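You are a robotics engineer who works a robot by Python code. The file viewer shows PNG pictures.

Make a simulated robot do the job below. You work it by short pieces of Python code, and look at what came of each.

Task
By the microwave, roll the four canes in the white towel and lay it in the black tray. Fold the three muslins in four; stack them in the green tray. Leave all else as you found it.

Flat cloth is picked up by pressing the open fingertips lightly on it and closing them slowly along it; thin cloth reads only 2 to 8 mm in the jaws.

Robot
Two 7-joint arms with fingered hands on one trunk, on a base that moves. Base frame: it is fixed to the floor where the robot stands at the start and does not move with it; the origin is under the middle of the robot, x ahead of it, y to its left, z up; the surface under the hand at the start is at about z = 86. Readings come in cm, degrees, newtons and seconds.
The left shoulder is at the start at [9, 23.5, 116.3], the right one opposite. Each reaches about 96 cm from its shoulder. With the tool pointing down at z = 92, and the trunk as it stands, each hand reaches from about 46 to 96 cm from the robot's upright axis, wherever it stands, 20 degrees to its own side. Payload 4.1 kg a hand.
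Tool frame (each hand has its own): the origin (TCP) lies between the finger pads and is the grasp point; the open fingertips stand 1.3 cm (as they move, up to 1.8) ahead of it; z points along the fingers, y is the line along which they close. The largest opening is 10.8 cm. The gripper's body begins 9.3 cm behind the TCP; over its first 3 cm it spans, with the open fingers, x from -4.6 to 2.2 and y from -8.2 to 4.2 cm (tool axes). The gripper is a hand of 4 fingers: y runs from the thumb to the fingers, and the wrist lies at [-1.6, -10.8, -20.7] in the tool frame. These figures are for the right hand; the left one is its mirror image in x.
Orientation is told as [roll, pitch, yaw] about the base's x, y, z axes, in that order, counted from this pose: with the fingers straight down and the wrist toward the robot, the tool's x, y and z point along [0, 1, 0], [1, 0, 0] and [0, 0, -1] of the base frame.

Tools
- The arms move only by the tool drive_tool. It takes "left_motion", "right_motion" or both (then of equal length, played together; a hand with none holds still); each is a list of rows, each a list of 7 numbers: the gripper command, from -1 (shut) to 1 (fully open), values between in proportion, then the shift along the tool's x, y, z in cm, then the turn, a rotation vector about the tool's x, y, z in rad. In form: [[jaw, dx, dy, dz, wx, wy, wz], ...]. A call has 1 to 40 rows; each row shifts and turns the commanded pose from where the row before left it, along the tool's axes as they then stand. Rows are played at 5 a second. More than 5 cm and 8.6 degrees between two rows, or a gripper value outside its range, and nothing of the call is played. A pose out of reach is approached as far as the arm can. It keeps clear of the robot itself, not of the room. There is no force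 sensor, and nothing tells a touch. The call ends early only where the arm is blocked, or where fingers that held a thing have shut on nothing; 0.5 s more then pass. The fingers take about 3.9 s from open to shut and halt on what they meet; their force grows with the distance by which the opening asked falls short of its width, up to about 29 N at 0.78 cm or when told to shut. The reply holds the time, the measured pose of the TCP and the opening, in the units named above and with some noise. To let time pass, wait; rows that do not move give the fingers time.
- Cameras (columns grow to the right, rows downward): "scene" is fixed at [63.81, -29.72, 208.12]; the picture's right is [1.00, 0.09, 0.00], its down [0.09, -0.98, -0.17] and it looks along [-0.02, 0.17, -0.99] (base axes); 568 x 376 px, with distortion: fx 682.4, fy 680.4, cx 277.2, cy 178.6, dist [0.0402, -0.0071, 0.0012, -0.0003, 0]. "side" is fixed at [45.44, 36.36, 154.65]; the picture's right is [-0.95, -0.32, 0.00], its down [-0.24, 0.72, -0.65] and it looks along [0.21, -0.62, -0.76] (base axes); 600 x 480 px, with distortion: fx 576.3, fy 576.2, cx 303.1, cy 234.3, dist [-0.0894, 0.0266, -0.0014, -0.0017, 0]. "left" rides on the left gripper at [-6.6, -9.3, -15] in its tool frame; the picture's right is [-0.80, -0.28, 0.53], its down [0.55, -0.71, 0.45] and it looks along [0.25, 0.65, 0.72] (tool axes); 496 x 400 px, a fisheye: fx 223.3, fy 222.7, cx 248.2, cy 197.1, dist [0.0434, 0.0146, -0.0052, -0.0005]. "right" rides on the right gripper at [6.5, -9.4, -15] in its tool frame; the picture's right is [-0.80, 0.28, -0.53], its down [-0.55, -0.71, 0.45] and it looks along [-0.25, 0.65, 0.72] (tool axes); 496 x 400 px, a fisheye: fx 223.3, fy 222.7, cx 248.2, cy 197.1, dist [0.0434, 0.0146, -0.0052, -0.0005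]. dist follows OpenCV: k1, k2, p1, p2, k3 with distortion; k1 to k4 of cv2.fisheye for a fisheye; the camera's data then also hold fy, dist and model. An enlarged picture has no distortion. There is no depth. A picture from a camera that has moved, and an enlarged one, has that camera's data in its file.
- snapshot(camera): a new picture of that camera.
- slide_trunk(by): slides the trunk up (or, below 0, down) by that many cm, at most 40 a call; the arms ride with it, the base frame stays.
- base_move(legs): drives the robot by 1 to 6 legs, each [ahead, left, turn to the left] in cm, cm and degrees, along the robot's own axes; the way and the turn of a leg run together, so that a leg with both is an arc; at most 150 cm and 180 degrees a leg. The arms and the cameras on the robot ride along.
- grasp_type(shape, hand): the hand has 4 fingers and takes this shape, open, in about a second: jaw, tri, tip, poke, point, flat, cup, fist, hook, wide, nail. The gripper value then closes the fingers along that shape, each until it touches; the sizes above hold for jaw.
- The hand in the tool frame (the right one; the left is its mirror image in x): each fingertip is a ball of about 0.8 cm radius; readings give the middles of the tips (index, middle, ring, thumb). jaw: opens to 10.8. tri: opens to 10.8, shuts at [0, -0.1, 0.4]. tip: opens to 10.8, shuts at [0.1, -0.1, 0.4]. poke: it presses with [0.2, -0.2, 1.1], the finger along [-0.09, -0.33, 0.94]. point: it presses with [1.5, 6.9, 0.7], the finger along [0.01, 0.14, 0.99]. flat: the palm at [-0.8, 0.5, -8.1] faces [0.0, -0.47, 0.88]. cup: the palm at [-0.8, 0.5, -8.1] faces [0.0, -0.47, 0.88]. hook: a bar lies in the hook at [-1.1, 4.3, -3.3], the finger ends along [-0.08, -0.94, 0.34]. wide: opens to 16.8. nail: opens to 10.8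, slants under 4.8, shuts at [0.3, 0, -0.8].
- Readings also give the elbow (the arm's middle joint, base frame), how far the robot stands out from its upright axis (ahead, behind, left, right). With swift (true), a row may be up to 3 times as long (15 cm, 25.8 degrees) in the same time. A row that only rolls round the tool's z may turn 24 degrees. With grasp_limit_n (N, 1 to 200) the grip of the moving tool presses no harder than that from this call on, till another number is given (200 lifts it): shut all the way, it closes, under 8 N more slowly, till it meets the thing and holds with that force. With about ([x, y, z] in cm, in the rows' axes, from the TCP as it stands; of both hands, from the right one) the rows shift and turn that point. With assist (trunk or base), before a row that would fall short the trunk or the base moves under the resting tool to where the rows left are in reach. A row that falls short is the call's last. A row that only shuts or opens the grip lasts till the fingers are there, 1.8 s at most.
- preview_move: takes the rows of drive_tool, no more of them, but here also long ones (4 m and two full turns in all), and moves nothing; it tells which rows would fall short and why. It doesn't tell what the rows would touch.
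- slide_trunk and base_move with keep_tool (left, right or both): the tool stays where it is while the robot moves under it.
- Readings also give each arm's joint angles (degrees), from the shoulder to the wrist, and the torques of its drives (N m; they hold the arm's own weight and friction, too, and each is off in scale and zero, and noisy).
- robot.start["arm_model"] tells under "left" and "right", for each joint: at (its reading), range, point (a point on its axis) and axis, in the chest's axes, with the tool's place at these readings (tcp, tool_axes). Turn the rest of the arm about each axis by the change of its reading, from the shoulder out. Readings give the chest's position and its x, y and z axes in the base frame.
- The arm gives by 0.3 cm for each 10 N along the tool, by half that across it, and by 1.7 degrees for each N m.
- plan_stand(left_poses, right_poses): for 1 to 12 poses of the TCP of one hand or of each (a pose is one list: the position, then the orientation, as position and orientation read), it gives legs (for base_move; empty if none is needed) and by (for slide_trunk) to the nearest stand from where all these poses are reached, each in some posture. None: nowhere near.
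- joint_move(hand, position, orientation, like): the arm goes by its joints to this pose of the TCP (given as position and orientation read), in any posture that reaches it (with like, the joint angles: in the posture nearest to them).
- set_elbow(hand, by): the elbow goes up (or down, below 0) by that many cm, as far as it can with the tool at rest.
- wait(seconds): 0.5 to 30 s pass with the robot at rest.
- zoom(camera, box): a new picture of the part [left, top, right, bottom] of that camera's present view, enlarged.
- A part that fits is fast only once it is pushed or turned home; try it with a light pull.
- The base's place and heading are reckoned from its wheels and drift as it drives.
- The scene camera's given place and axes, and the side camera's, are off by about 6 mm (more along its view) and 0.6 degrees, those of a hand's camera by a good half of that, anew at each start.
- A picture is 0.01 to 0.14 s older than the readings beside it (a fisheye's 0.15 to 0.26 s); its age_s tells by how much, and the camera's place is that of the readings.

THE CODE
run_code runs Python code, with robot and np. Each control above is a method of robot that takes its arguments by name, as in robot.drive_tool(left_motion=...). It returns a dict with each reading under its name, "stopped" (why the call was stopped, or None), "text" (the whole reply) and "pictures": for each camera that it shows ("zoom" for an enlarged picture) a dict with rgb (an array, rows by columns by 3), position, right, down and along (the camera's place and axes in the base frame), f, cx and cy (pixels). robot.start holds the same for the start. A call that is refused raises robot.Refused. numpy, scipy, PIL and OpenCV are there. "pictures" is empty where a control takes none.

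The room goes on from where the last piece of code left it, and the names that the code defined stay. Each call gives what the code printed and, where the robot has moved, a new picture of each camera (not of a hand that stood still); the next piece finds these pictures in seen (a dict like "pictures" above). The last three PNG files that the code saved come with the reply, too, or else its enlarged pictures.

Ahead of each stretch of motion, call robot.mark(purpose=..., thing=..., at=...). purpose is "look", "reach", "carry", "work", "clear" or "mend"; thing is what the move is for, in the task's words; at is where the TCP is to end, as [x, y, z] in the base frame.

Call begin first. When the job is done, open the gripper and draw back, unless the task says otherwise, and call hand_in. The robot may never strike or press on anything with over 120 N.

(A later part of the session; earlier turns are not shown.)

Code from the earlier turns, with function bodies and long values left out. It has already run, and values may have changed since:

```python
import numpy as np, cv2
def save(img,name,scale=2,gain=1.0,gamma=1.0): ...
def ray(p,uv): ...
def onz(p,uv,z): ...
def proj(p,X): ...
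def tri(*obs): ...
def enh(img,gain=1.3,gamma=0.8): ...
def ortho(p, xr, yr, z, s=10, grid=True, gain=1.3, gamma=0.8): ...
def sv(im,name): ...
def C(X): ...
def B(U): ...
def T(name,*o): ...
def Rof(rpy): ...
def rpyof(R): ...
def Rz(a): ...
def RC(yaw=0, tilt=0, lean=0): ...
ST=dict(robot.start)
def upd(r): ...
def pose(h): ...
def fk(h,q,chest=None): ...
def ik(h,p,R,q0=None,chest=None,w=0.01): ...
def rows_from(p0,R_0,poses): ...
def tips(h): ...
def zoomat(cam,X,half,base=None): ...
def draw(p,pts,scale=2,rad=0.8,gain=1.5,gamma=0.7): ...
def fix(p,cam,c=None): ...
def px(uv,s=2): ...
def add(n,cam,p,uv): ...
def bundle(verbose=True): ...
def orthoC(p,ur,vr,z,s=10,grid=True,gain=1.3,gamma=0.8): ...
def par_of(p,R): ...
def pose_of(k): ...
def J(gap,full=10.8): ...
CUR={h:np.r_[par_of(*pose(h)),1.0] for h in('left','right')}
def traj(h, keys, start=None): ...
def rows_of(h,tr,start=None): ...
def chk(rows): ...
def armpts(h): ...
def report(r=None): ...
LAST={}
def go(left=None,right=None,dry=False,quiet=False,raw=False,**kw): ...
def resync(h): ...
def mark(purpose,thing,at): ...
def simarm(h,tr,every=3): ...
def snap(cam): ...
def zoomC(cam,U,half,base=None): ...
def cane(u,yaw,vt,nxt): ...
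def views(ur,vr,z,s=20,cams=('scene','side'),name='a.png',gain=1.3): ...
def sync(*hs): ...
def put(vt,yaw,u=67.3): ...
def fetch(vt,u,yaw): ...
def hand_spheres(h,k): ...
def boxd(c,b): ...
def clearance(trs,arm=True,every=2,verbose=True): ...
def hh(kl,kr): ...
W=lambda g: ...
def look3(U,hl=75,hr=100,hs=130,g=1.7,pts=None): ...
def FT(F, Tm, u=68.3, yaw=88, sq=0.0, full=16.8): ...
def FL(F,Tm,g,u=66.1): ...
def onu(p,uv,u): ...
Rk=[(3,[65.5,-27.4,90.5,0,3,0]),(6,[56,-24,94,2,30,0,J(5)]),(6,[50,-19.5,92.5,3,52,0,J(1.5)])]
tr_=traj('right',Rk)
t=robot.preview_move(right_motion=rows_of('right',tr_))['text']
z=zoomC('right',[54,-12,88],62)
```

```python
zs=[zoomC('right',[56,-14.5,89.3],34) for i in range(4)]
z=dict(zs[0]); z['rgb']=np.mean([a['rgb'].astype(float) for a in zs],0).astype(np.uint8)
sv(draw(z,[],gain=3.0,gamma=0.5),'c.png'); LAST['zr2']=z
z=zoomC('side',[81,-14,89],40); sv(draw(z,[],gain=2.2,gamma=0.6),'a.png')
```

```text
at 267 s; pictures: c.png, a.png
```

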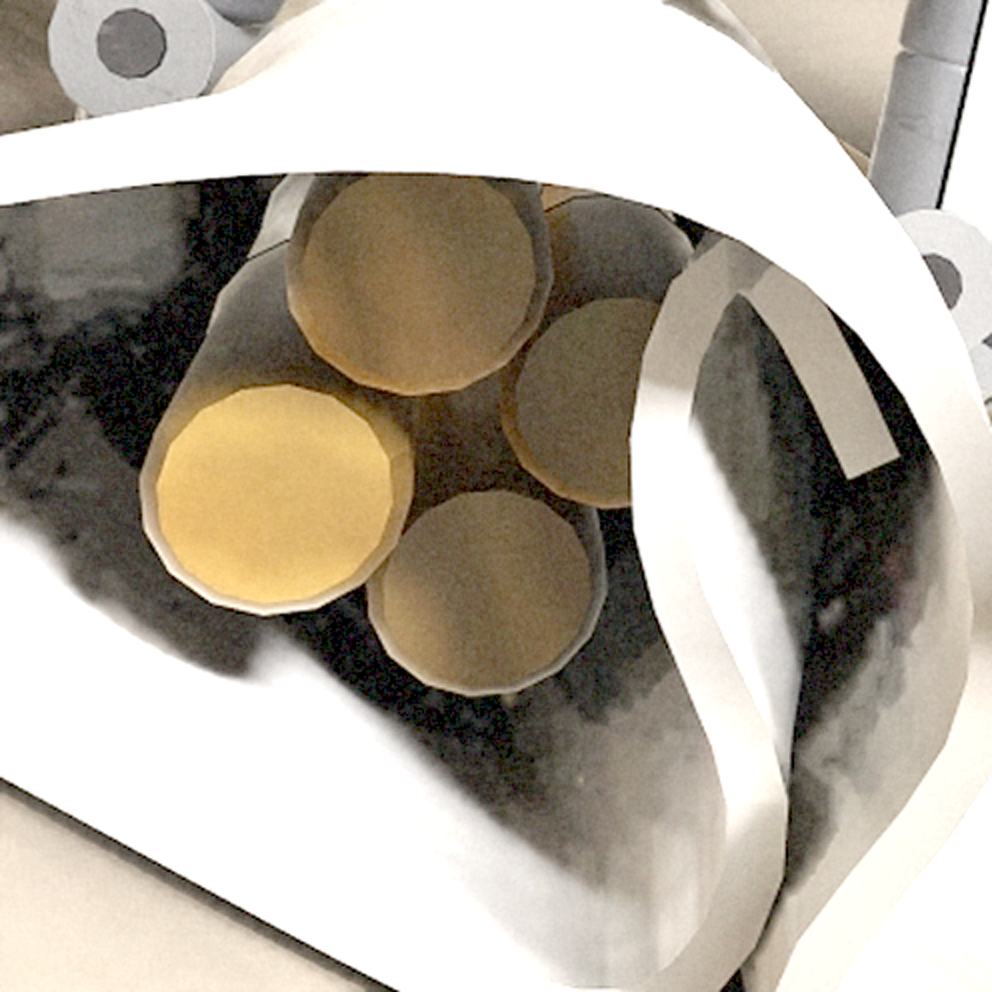

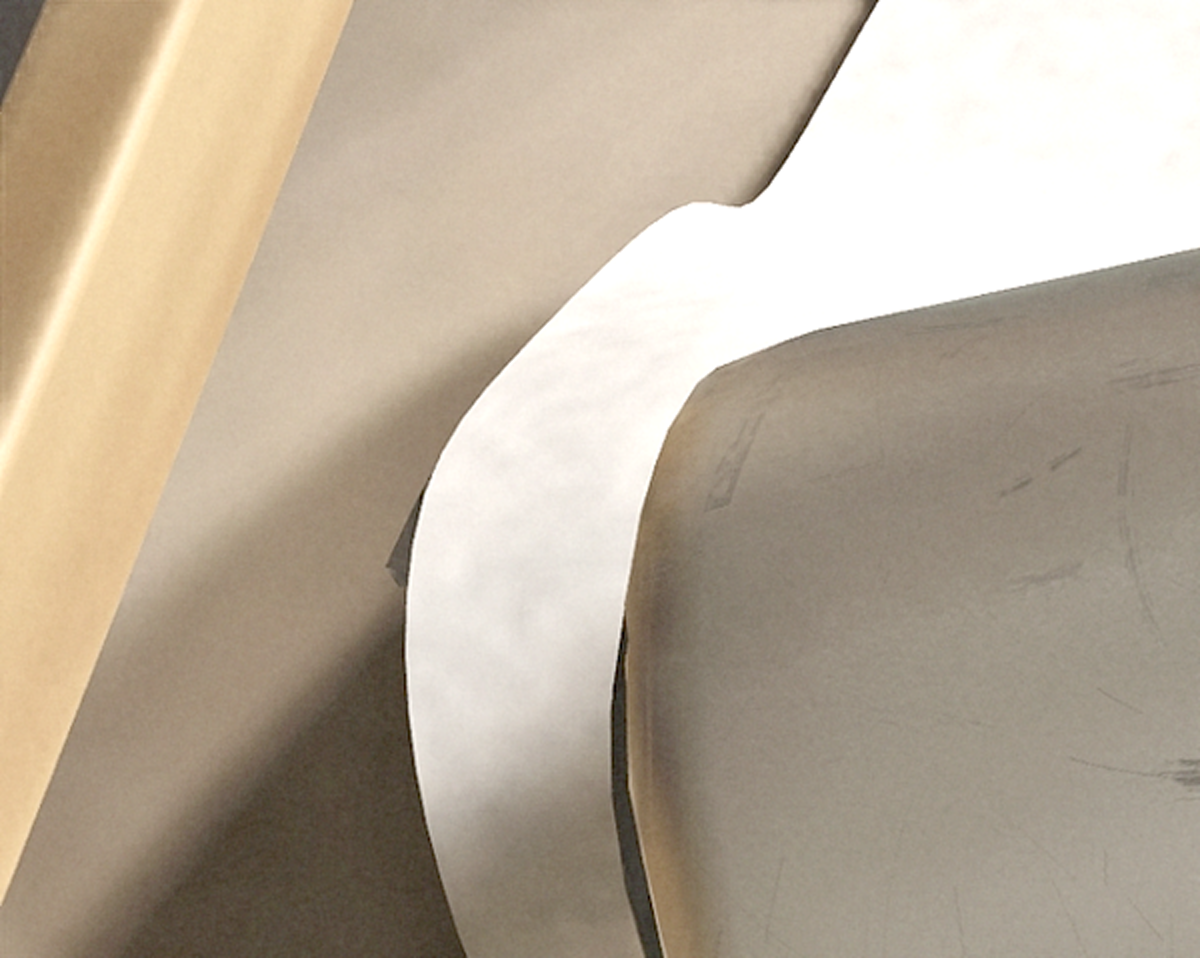

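```python
z=zoomC('right',[54,-15,88],80); sv(draw(z,tips('left'),gain=1.9,gamma=0.55),'c.png'); LAST['zr3']=z
z=LAST['zr']
out=[(600,615),(450,525),(400,420),(430,340),(520,305),(680,285),(850,300),(950,360),(1010,460),(1000,570),(940,660),(915,720),(950,790)]
Pp=np.array([onu(z,px(q),52.9) for q in out]); print(Pp[:,1:].round(1)); print(np.cumsum(np.linalg.norm(np.diff(Pp,axis=0),axis=1)).round(1))
fl=[(600,615),(760,695),(840,700),(893,620),(870,520),(848,430),(880,345),(945,440)]
Pf=np.array([onu(z,px(q),52.9) for q in fl]); print(Pf[:,1:].round(1)); print(np.cumsum(np.linalg.norm(np.diff(Pf,axis=0),axis=1)).round(1))
for u in (58,62,66): print(onu(z,px((830,200)),u).round(1), onu(z,px((945,440)),u).round(1))
```

```text
[[-13.5  86.6]
 [-11.1  86.5]
 [ -9.8  87.5]
 [ -9.4  88.6]
 [-10.1  89.8]
 [-11.8  91.1]
 [-13.9  92.2]
 [-15.6  92.2]
 [-17.1  91.5]
 [-17.8  90. ]
 [-17.9  88.4]
 [-18.2  87.4]
 [-19.2  86.8]]
[ 2.4  4.   5.3  6.6  8.8 11.2 12.8 14.5 16.2 17.8 18.8 19.9]
[[-13.5  86.6]
 [-16.   86.8]
 [-17.1  87.2]
 [-17.   88.6]
 [-15.9  89.6]
 [-14.8  90.7]
 [-14.6  92. ]
 [-16.1  91.3]]
[ 2.4  3.6  5.1  6.6  8.1  9.4 11. ]
[ 58.  -12.8  93.1] [ 58.  -16.7  90.7]
[ 62.  -12.6  93. ] [ 62.  -17.2  90.2]
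[ 66.  -12.5  92.8] [ 66.  -17.6  89.7]
at 267 s; pictures: c.png
```

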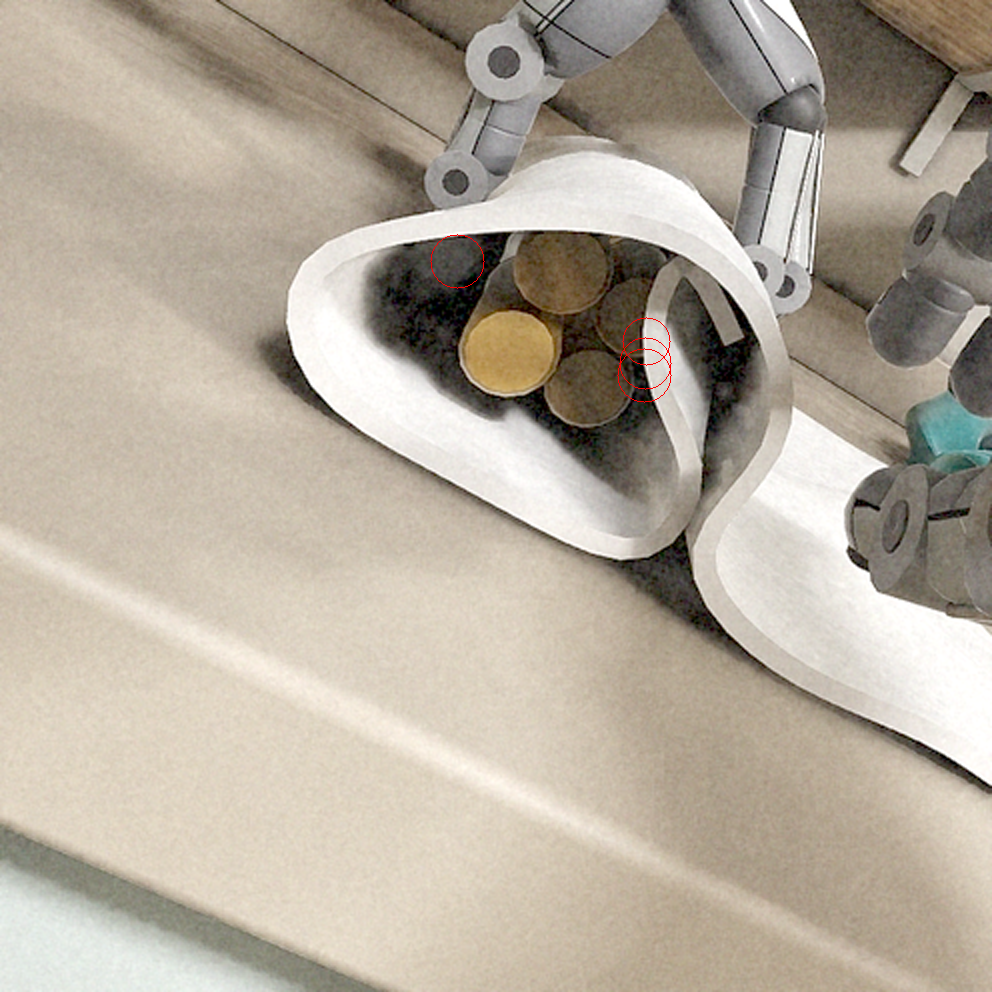

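```python
def FL2(F,Tm,g=None,u=66.2):
    F=np.array(F,float);Tm=np.array(Tm,float); t=np.arctan2(F[1]-Tm[1],Tm[0]-F[0]); m=(F+Tm)/2; sep=np.linalg.norm(F-Tm)
    return [u,m[0]+0.3*np.sin(t),m[1]+0.3*np.cos(t),-90,np.degrees(t)+1.2,0,W(sep-1.55 if g is None else g)]
sync('left'); CUR['left'][6]=W(3.6)
ks=[]
for a,dv in ((14,0.3),(27,0.7),(39,1.1)):
    Tm=np.array([-10.0+dv,87.05-0.004*a]); ks.append((4,FL2(Tm+6.35*np.array([-np.cos(np.radians(a)),np.sin(np.radians(a))]),Tm,3.6)))
tl_=traj('left',ks); clearance({'left':tl_},every=2); simarm('left',tl_,4)
t=robot.preview_move(left_motion=rows_of('left',tl_))['text']; print(t); assert 'every row' in t
mark('work','white towel',ks[-1][1][:3])
try: go(left=ks,grasp_limit_n=12)
except Exception as e: print(e)
print(C(tips('left')).round(1))
z=zoomC('right',[54,-12,89],75); sv(draw(z,tips('left'),gain=1.9,gamma=0.55),'c.png'); LAST['zr']=z
views((46,90),(-35,10),88.5,14,name='b.png')
```

```text
close: {('left', 'shelf'): (3.2, 0, 9), ('left', 'counter'): (2.6, 11, 12), ('left', 'orange'): (-0.4, 11, 14)} hands (18.6, 0, (np.int64(5), np.int64(4)))
0 [ 66. -13.  88. -90.   4.   0.] e 0.0 wrist [ 68.  -1. 107.] elbow [ 50.  29. 105.] [ 61.  39. -54.  95.  84. -59. -18.]
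4 [ 66. -13.  88. -90.  18.   0.] e 0.0 wrist [ 68.   4. 104.] elbow [ 48.  32. 101.] [ 54.  41. -47.  97.  89. -51. -27.]
8 [ 66. -12.  89. -90.  32.   0.] e 0.0 wrist [ 68.   8. 101.] elbow [45. 34. 97.] [ 45.  41. -38.  97.  99. -46. -39.]
11 [ 66. -11.  89. -90.  40.   0.] e 0.0 wrist [68. 10. 98.] elbow [43. 34. 94.] [ 40.  39. -31.  96. 106. -46. -49.]
every row is in reach
left fingertips at the last pose, as now bent (base frame): [[66.8, 2.1, 90.8], [68.5, 2.5, 90.8], [70.2, 3.3, 90.9], [66.6, 7.1, 86.8]]
t 269.4 wall 32.1 stopped None
left [ 66.2 -11.   88.9 -90.1  39.8  -0.1] err [ 0.04  0.14 -0.23 -0.1  -0.4  -0.1 ] gap 4.34 elbow [44. 35. 95.] q [41.1, 40.6, -33.2, 96.4, 107.8, -44.1, -49.5]
right [ 50.1 -19.5  92.3   3.1  52.3  -0.4] err [ 0.05  0.03 -0.21  0.1   0.3  -0.4 ] gap 1.63 elbow [  8. -46.  84.] q [14.2, 34.6, -54.6, 131.3, -45.5, -56.3, 69.4]
[[ 65.5 -13.6  90.6]
 [ 67.2 -13.5  90.5]
 [ 69.1 -13.4  90.8]
 [ 66.4  -9.1  87. ]]
at 269 s; pictures: scene, left, side, c.png, b.png
```

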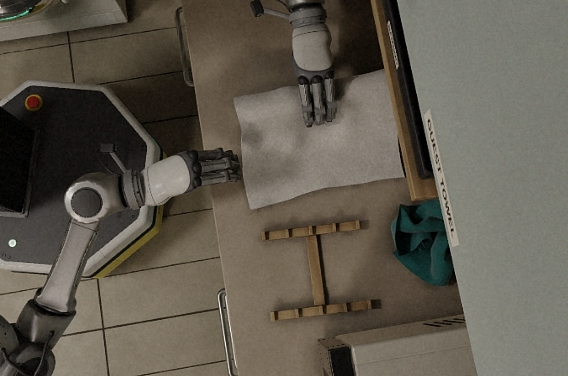

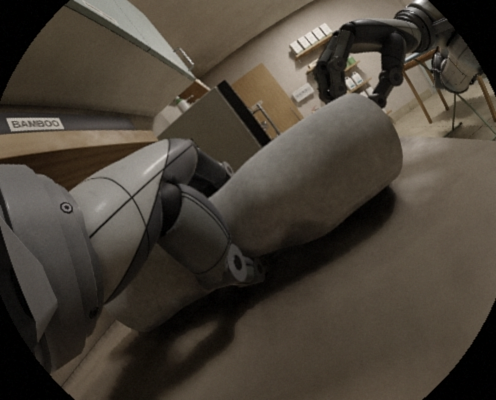

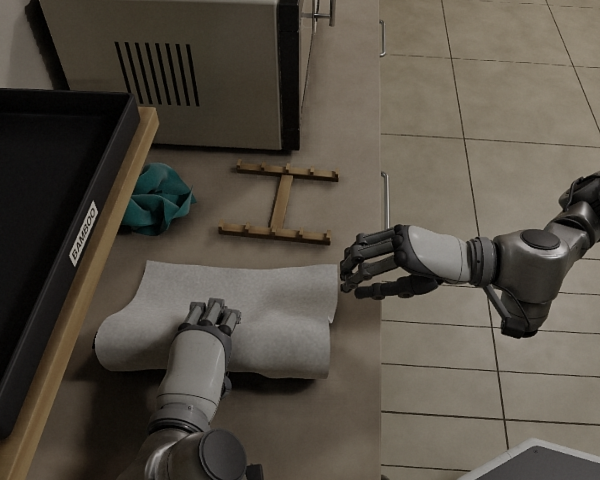

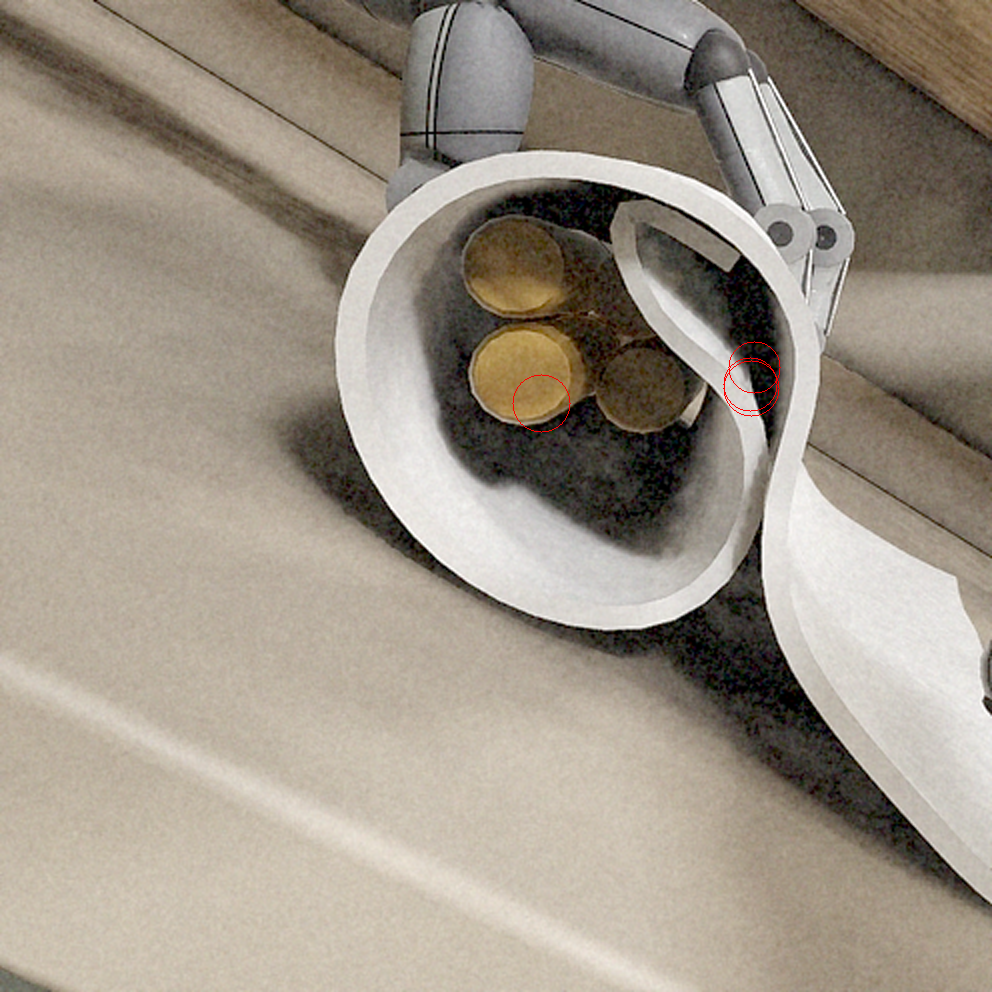

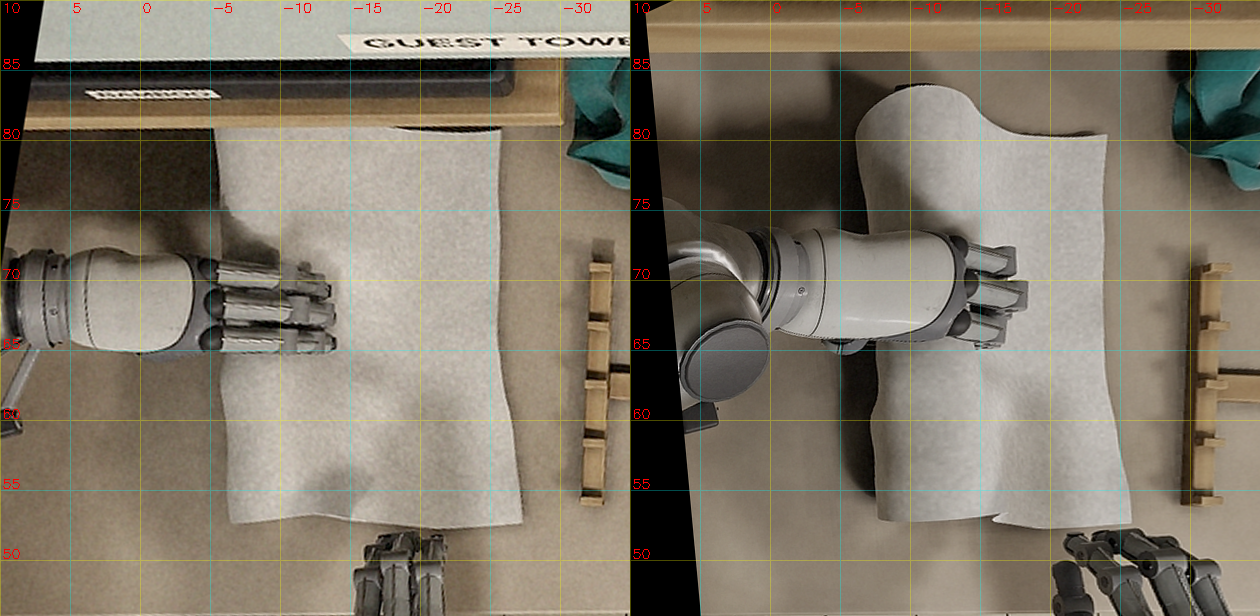

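```python
sync('left'); CUR['left'][6]=W(4.3)
ks=[(4,FL2((-13.0,90.9),(-7.3,86.9))),(4,FL2((-11.2,91.6),(-4.8,87.2))),(4,FL2((-8.8,91.8),(-2.3,87.7)))]
tl_=traj('left',ks); clearance({'left':tl_},every=2); simarm('left',tl_,4)
r=robot.set_elbow(hand='left',by=5); upd(r); print(C(ST['left_elbow']).round(0),r['stopped'])
mark('work','white towel',ks[-1][1][:3])
try: go(left=ks,grasp_limit_n=12)
except Exception as e: print(e)
print(C(tips('left')).round(1))
z=zoomC('right',[54,-10,89],75); sv(draw(z,tips('left'),gain=1.9,gamma=0.55),'c.png'); LAST['zr']=z
views((46,90),(-35,10),88.5,14,name='b.png')
```

```text
close: {('left', 'counter'): (3.4, 0, 12), ('left', 'orange'): (0.2, 0, 13)} hands (21.4, 0, (np.int64(4), np.int64(4)))
0 [ 66. -11.  89. -90.  39.  -0.] e 0.0 wrist [68. 11. 98.] elbow [44. 35. 96.] [ 42.  40. -34.  96. 108. -45. -49.]
4 [ 66. -10.  89. -90.  36.   0.] e 0.0 wrist [ 68.  11. 100.] elbow [44. 36. 97.] [ 43.  43. -35.  97. 106. -45. -46.]
8 [ 66.  -7.  90. -90.  35.   0.] e 0.0 wrist [ 68.  14. 100.] elbow [43. 38. 97.] [ 42.  46. -33.  99. 107. -47. -46.]
11 [ 66.  -5.  90. -90.  33.   0.] e 0.0 wrist [ 68.  15. 101.] elbow [43. 39. 98.] [ 41.  48. -33. 100. 108. -48. -45.]
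[ 45.  37. 100.] None
t 273.3 wall 24.5 stopped None
left [ 66.1  -5.4  90.1 -90.   33.5   0. ] err [-0.08  0.03  0.06  0.    0.06  0.  ] gap 5.83 elbow [ 45.  41. 103.] q [48.0, 54.8, -45.0, 100.3, 118.8, -38.9, -50.5]
right [ 50.1 -19.4  92.3   3.1  52.3  -0.4] err [ 0.06  0.06 -0.21  0.1   0.3  -0.4 ] gap 1.63 elbow [  8. -46.  84.] q [14.2, 34.6, -54.6, 131.3, -45.5, -56.3, 69.4]
[[65.3 -8.8 91.7]
 [67.2 -8.7 91.8]
 [68.9 -8.6 92.1]
 [66.5 -2.4 87.8]]
at 274 s; pictures: scene, left, side, c.png, b.png
```

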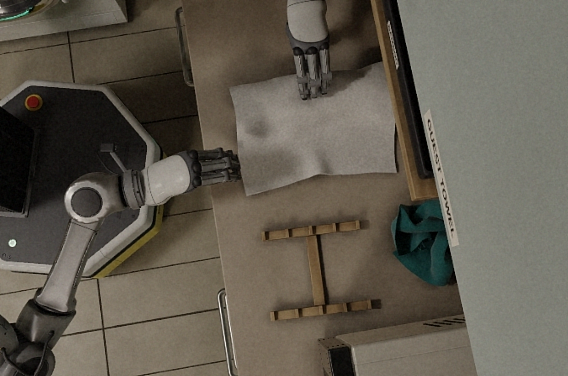

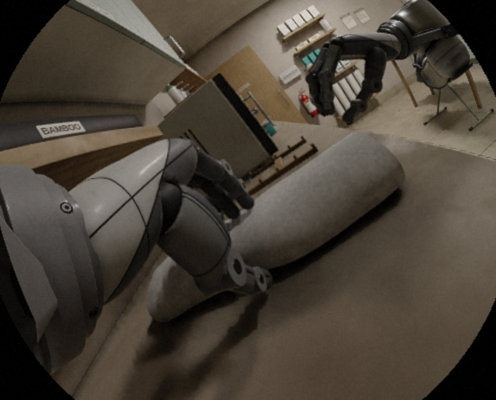

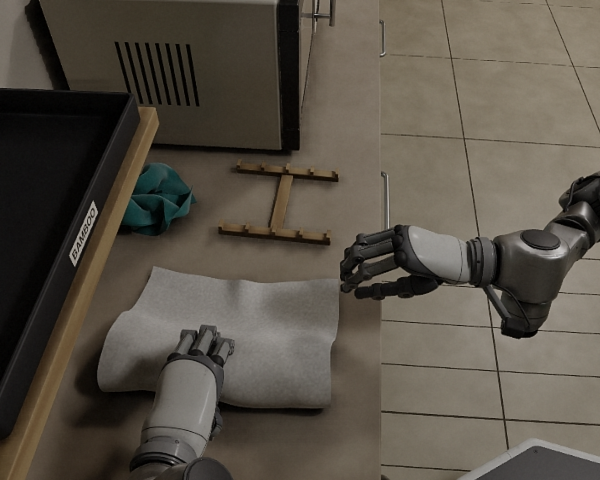

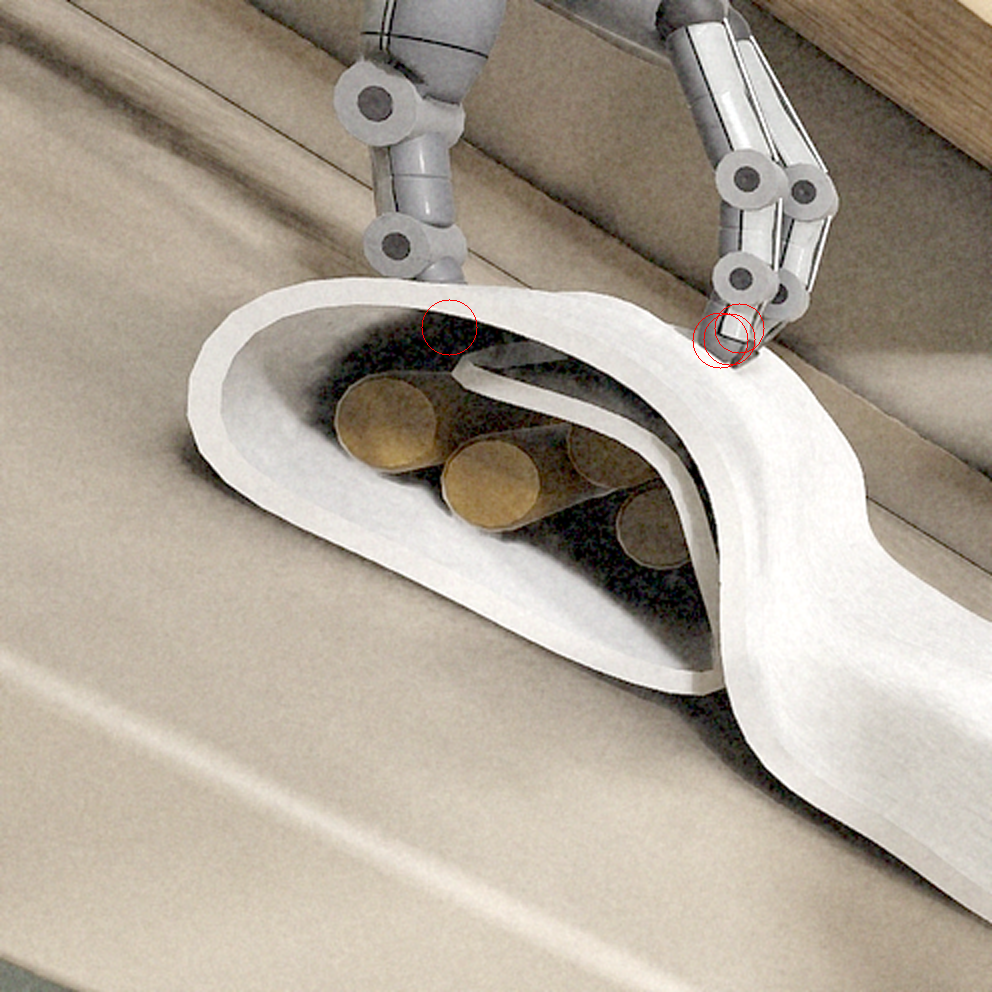

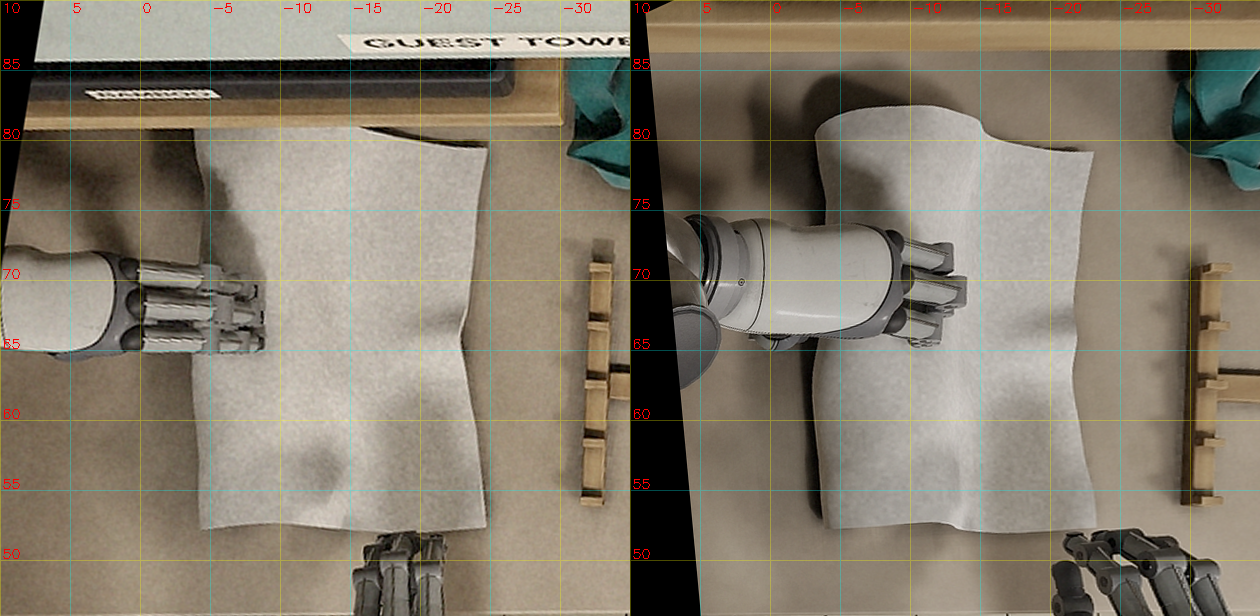

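```python
sync('left'); CUR['left'][6]=W(5.9)
ks=[(3,FL2((-10.5,93.0),(-2.1,87.9))),(4,FL2((-14.4,91.9),(-2.1,87.4))),(3,FL2((-15.4,89.3),(-2.3,87.0))),(3,[66.2,-8.9,87.35,-90,2.6,0,W(11.0)]),
    (4,[66.2,-9.3,87.45,-90,2.7,0,W(8.2)]),(7,[66.2,-9.7,87.45,-90,2.7,0,W(3.6)]),(3,[])]
tl_=traj('left',ks); clearance({'left':tl_},every=2); print(chk(rows_of('left',tl_)))
mark('reach','white towel',[66.2,-9.7,87.45])
try: go(left=ks,grasp_limit_n=13)
except Exception as e: print(e)
print(C(tips('left')).round(1))
z=zoomC('right',[54,-10,89],75); sv(draw(z,tips('left'),gain=1.9,gamma=0.55),'c.png'); LAST['zr']=z
views((46,90),(-35,10),88.5,14,name='b.png')
```

```text
close: {('left', 'shelf'): (3.1, 26, 9), ('left', 'btray'): (3.9, 26, 9)} hands (19.6, 22, (np.int64(4), np.int64(4)))
(np.float64(0.62), np.float64(3.59))
t 281.4 wall 69.1 stopped None
left [ 66.2  -9.7  87.5 -89.8   2.6  -0. ] err [ 0.05  0.    0.03  0.2  -0.1  -0.  ] gap 7.08 elbow [ 51.  32. 112.] q [70.5, 48.4, -69.6, 98.4, 93.4, -48.1, -17.4]
right [ 50.  -19.5  92.3   3.1  52.3  -0.4] err [ 0.03  0.04 -0.2   0.1   0.3  -0.4 ] gap 1.63 elbow [  8. -46.  84.] q [14.2, 34.6, -54.6, 131.3, -45.5, -56.4, 69.4]
[[ 65.4 -12.9  87.2]
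 [ 67.2 -12.9  87.2]
 [ 69.1 -13.1  87.7]
 [ 66.9  -4.6  87. ]]
at 281 s; pictures: scene, left, side, c.png, b.png
```

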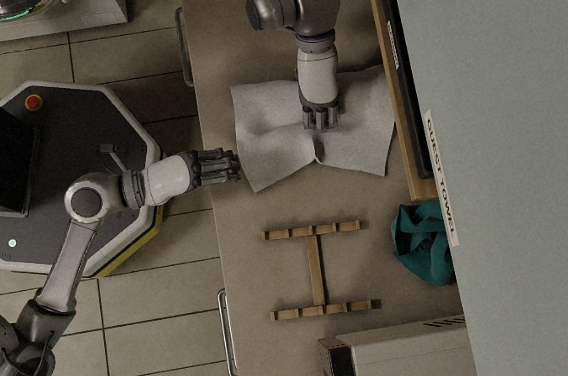

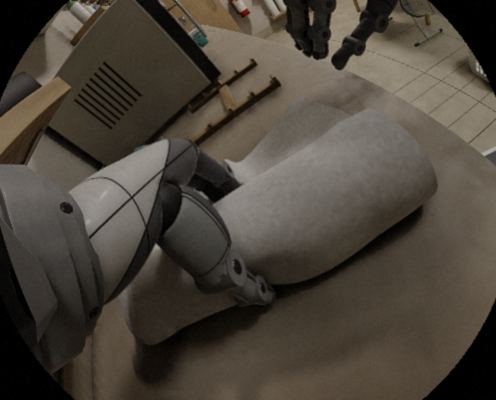

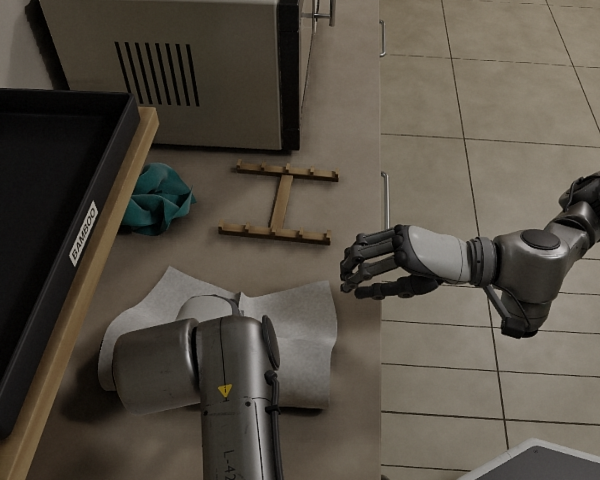

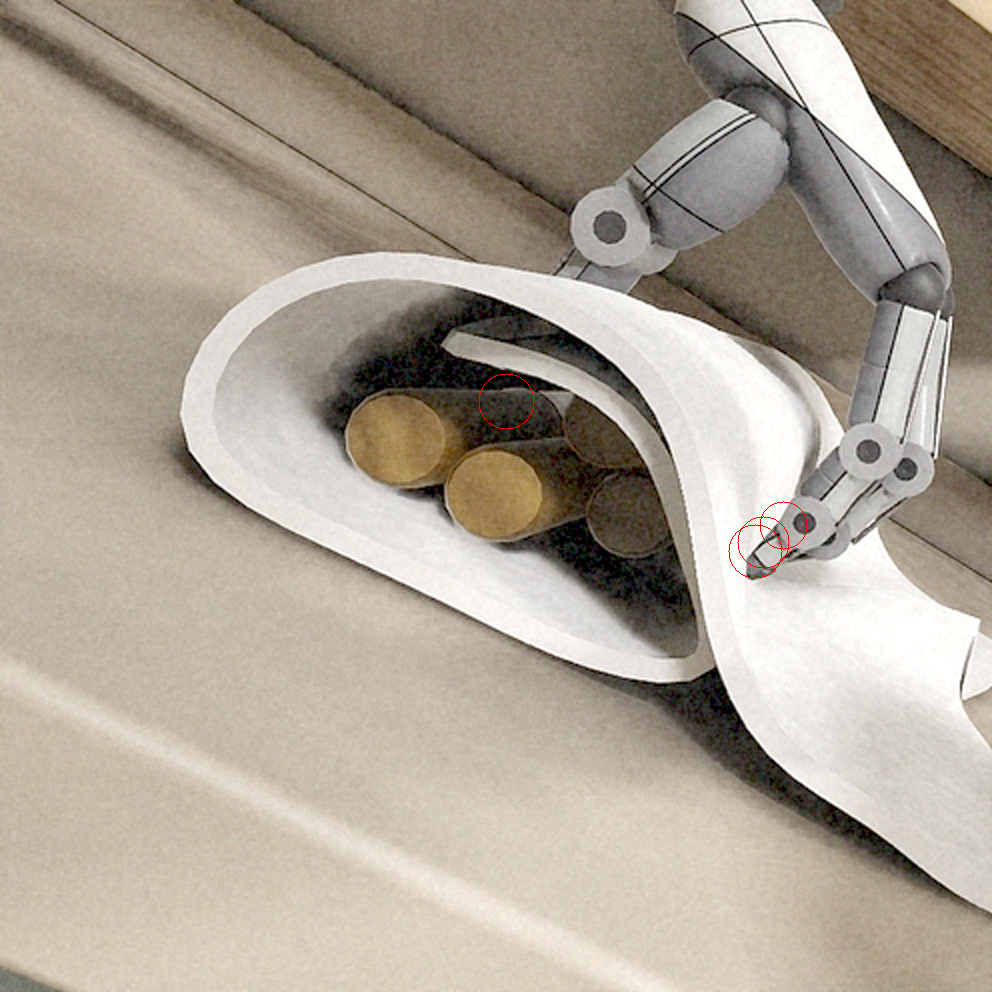

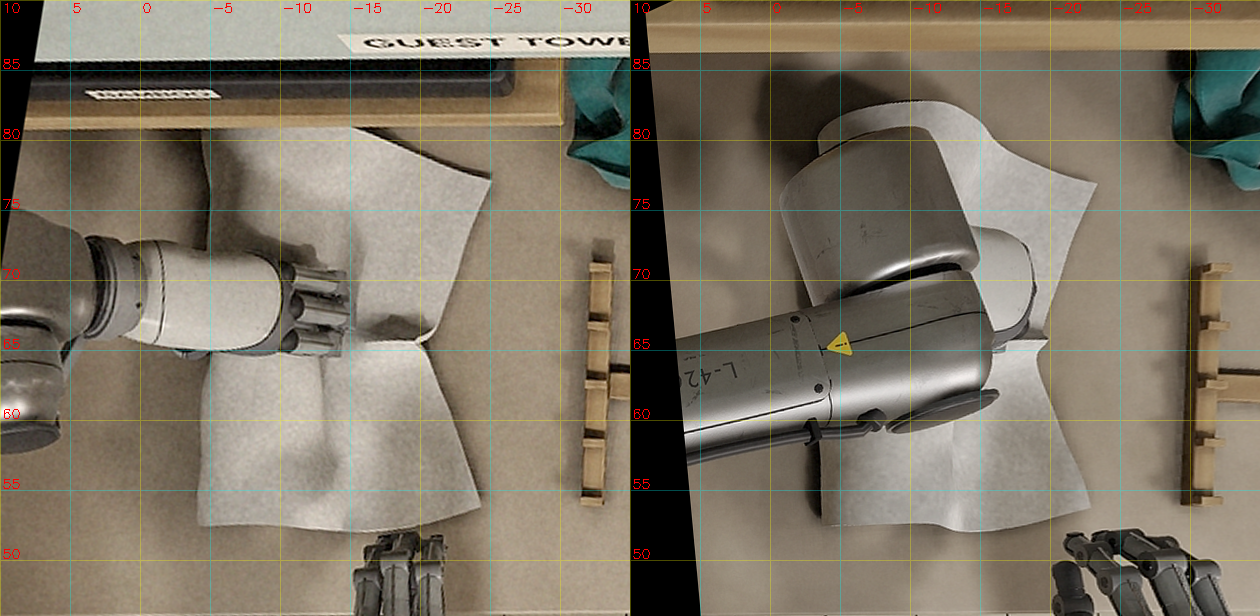

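```python
mark('carry','white towel',[65.8,-9.7,92.5])
try: go(left=[(6,[65.8,-9.7,92.5])],grasp_limit_n=14)
except Exception as e: print(e)
print(C(tips('left')).round(1))
z=zoomC('right',[54,-10,92],85); sv(draw(z,tips('left'),gain=1.9,gamma=0.55),'c.png'); LAST['zr']=z
views((46,90),(-35,10),92,14,name='b.png')
```

```text
t 283.1 wall 16.0 stopped None
left [ 65.8  -9.7  92.5 -89.8   2.7   0. ] err [ 0.05 -0.04  0.01  0.2  -0.    0.  ] gap 3.26 elbow [ 51.  32. 114.] q [74.4, 50.6, -68.1, 100.8, 96.3, -50.8, -15.1]
right [ 50.1 -19.5  92.3   3.1  52.3  -0.3] err [ 0.06  0.02 -0.22  0.1   0.3  -0.3 ] gap 1.63 elbow [  8. -46.  84.] q [14.2, 34.6, -54.6, 131.4, -45.5, -56.4, 69.4]
[[ 65.  -11.3  92.2]
 [ 66.8 -11.4  92.2]
 [ 68.6 -12.8  92.7]
 [ 66.2  -5.9  92.1]]
at 284 s; pictures: scene, left, side, c.png, b.png
```

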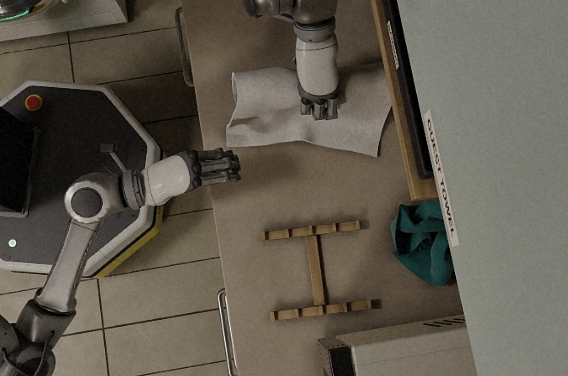

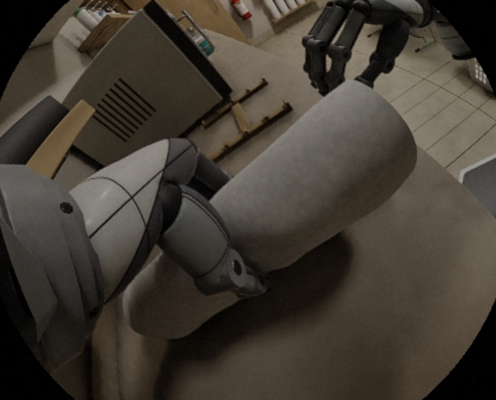

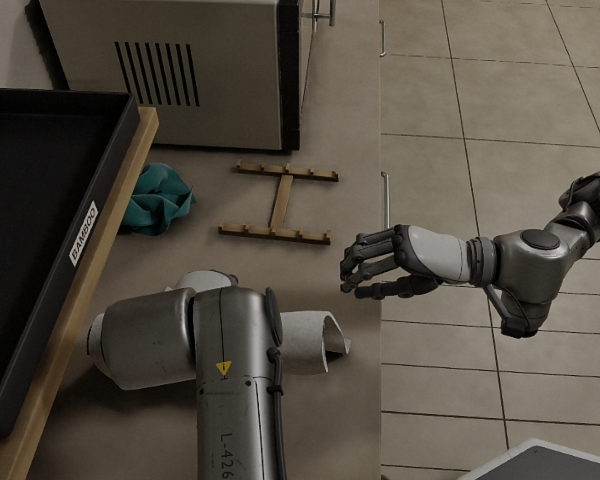

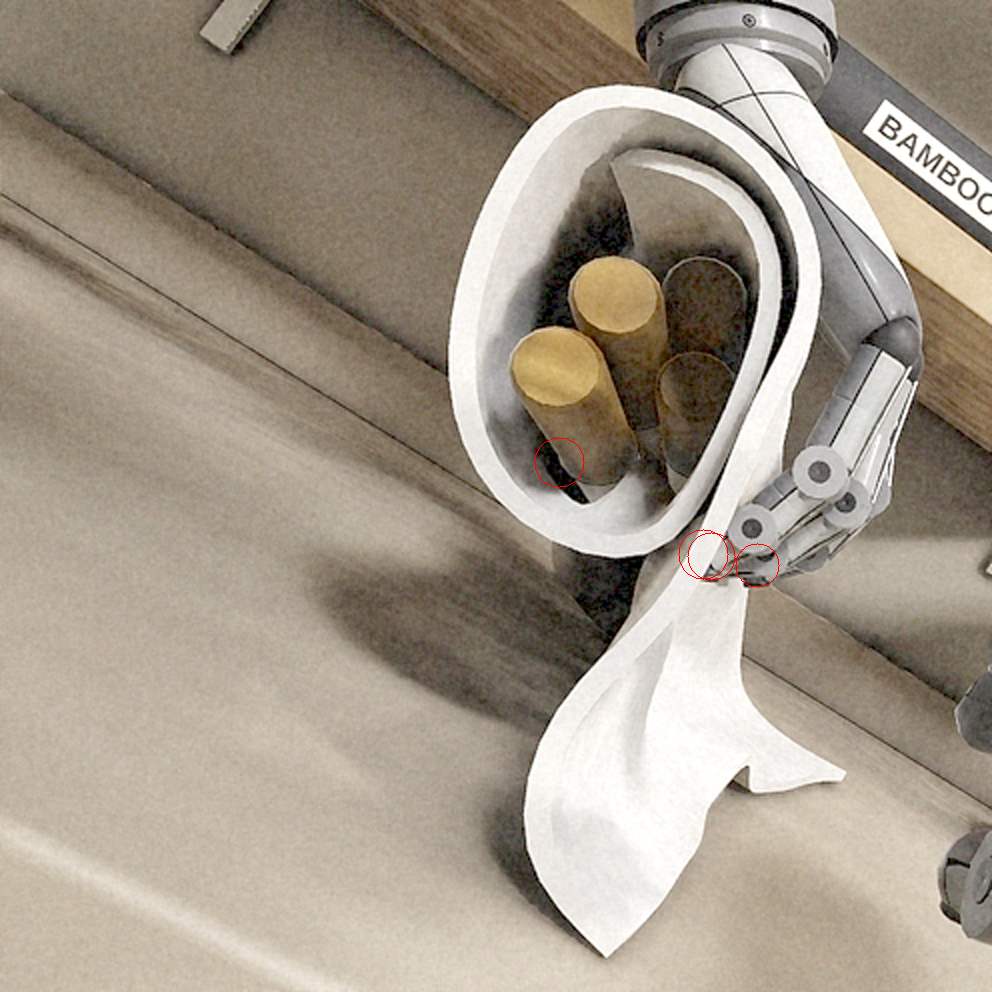

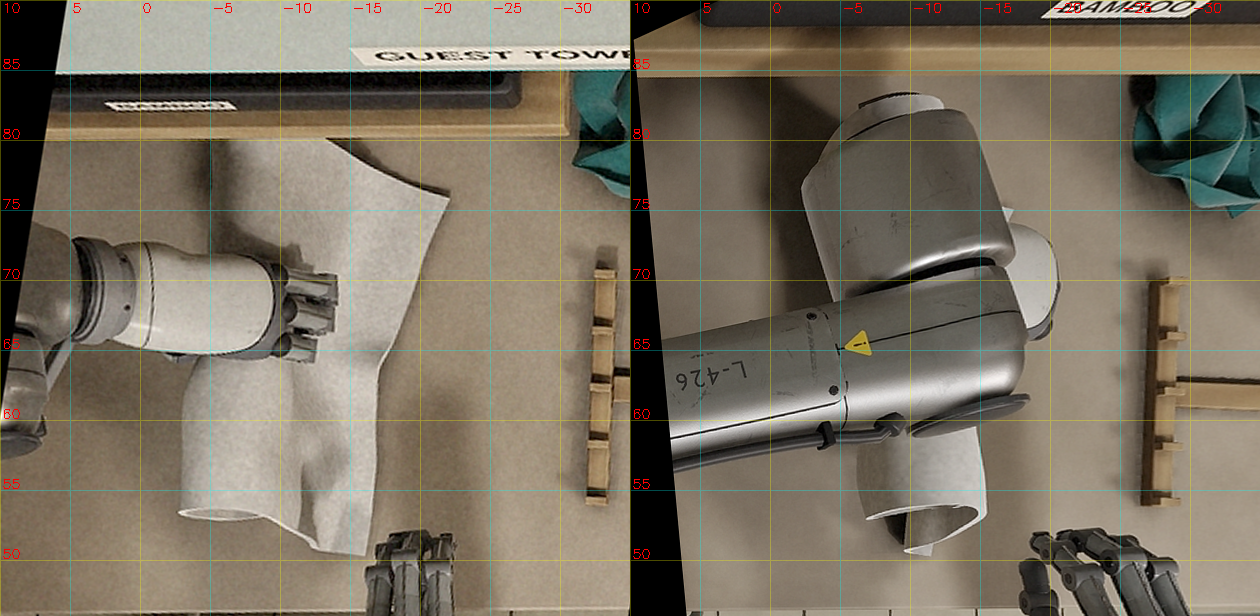

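```python
z=zoomC('right',[57,-8,94.5],42); sv(draw(z,tips('left'),gain=2.2,gamma=0.55),'c.png'); LAST['zr']=z
z2=zoomC('left',[68,-8,93],150); sv(draw(z2,tips('left'),gain=1.7),'a.png')
z3=zoomC('side',[68,-8,93],140); sv(draw(z3,tips('left'),gain=1.7),'b.png')
r=upd(robot.wait(seconds=0.5)) if False else None
print(ST['left_fingertips'],ST['left_finger_gap'])
```

```text
[[-0.84, 1.51, 0.41], [0.97, 1.63, 0.43], [2.74, 3.06, -0.03], [0.35, -3.84, 0.22]] 3.26
at 284 s; pictures: c.png, a.png, b.png
```

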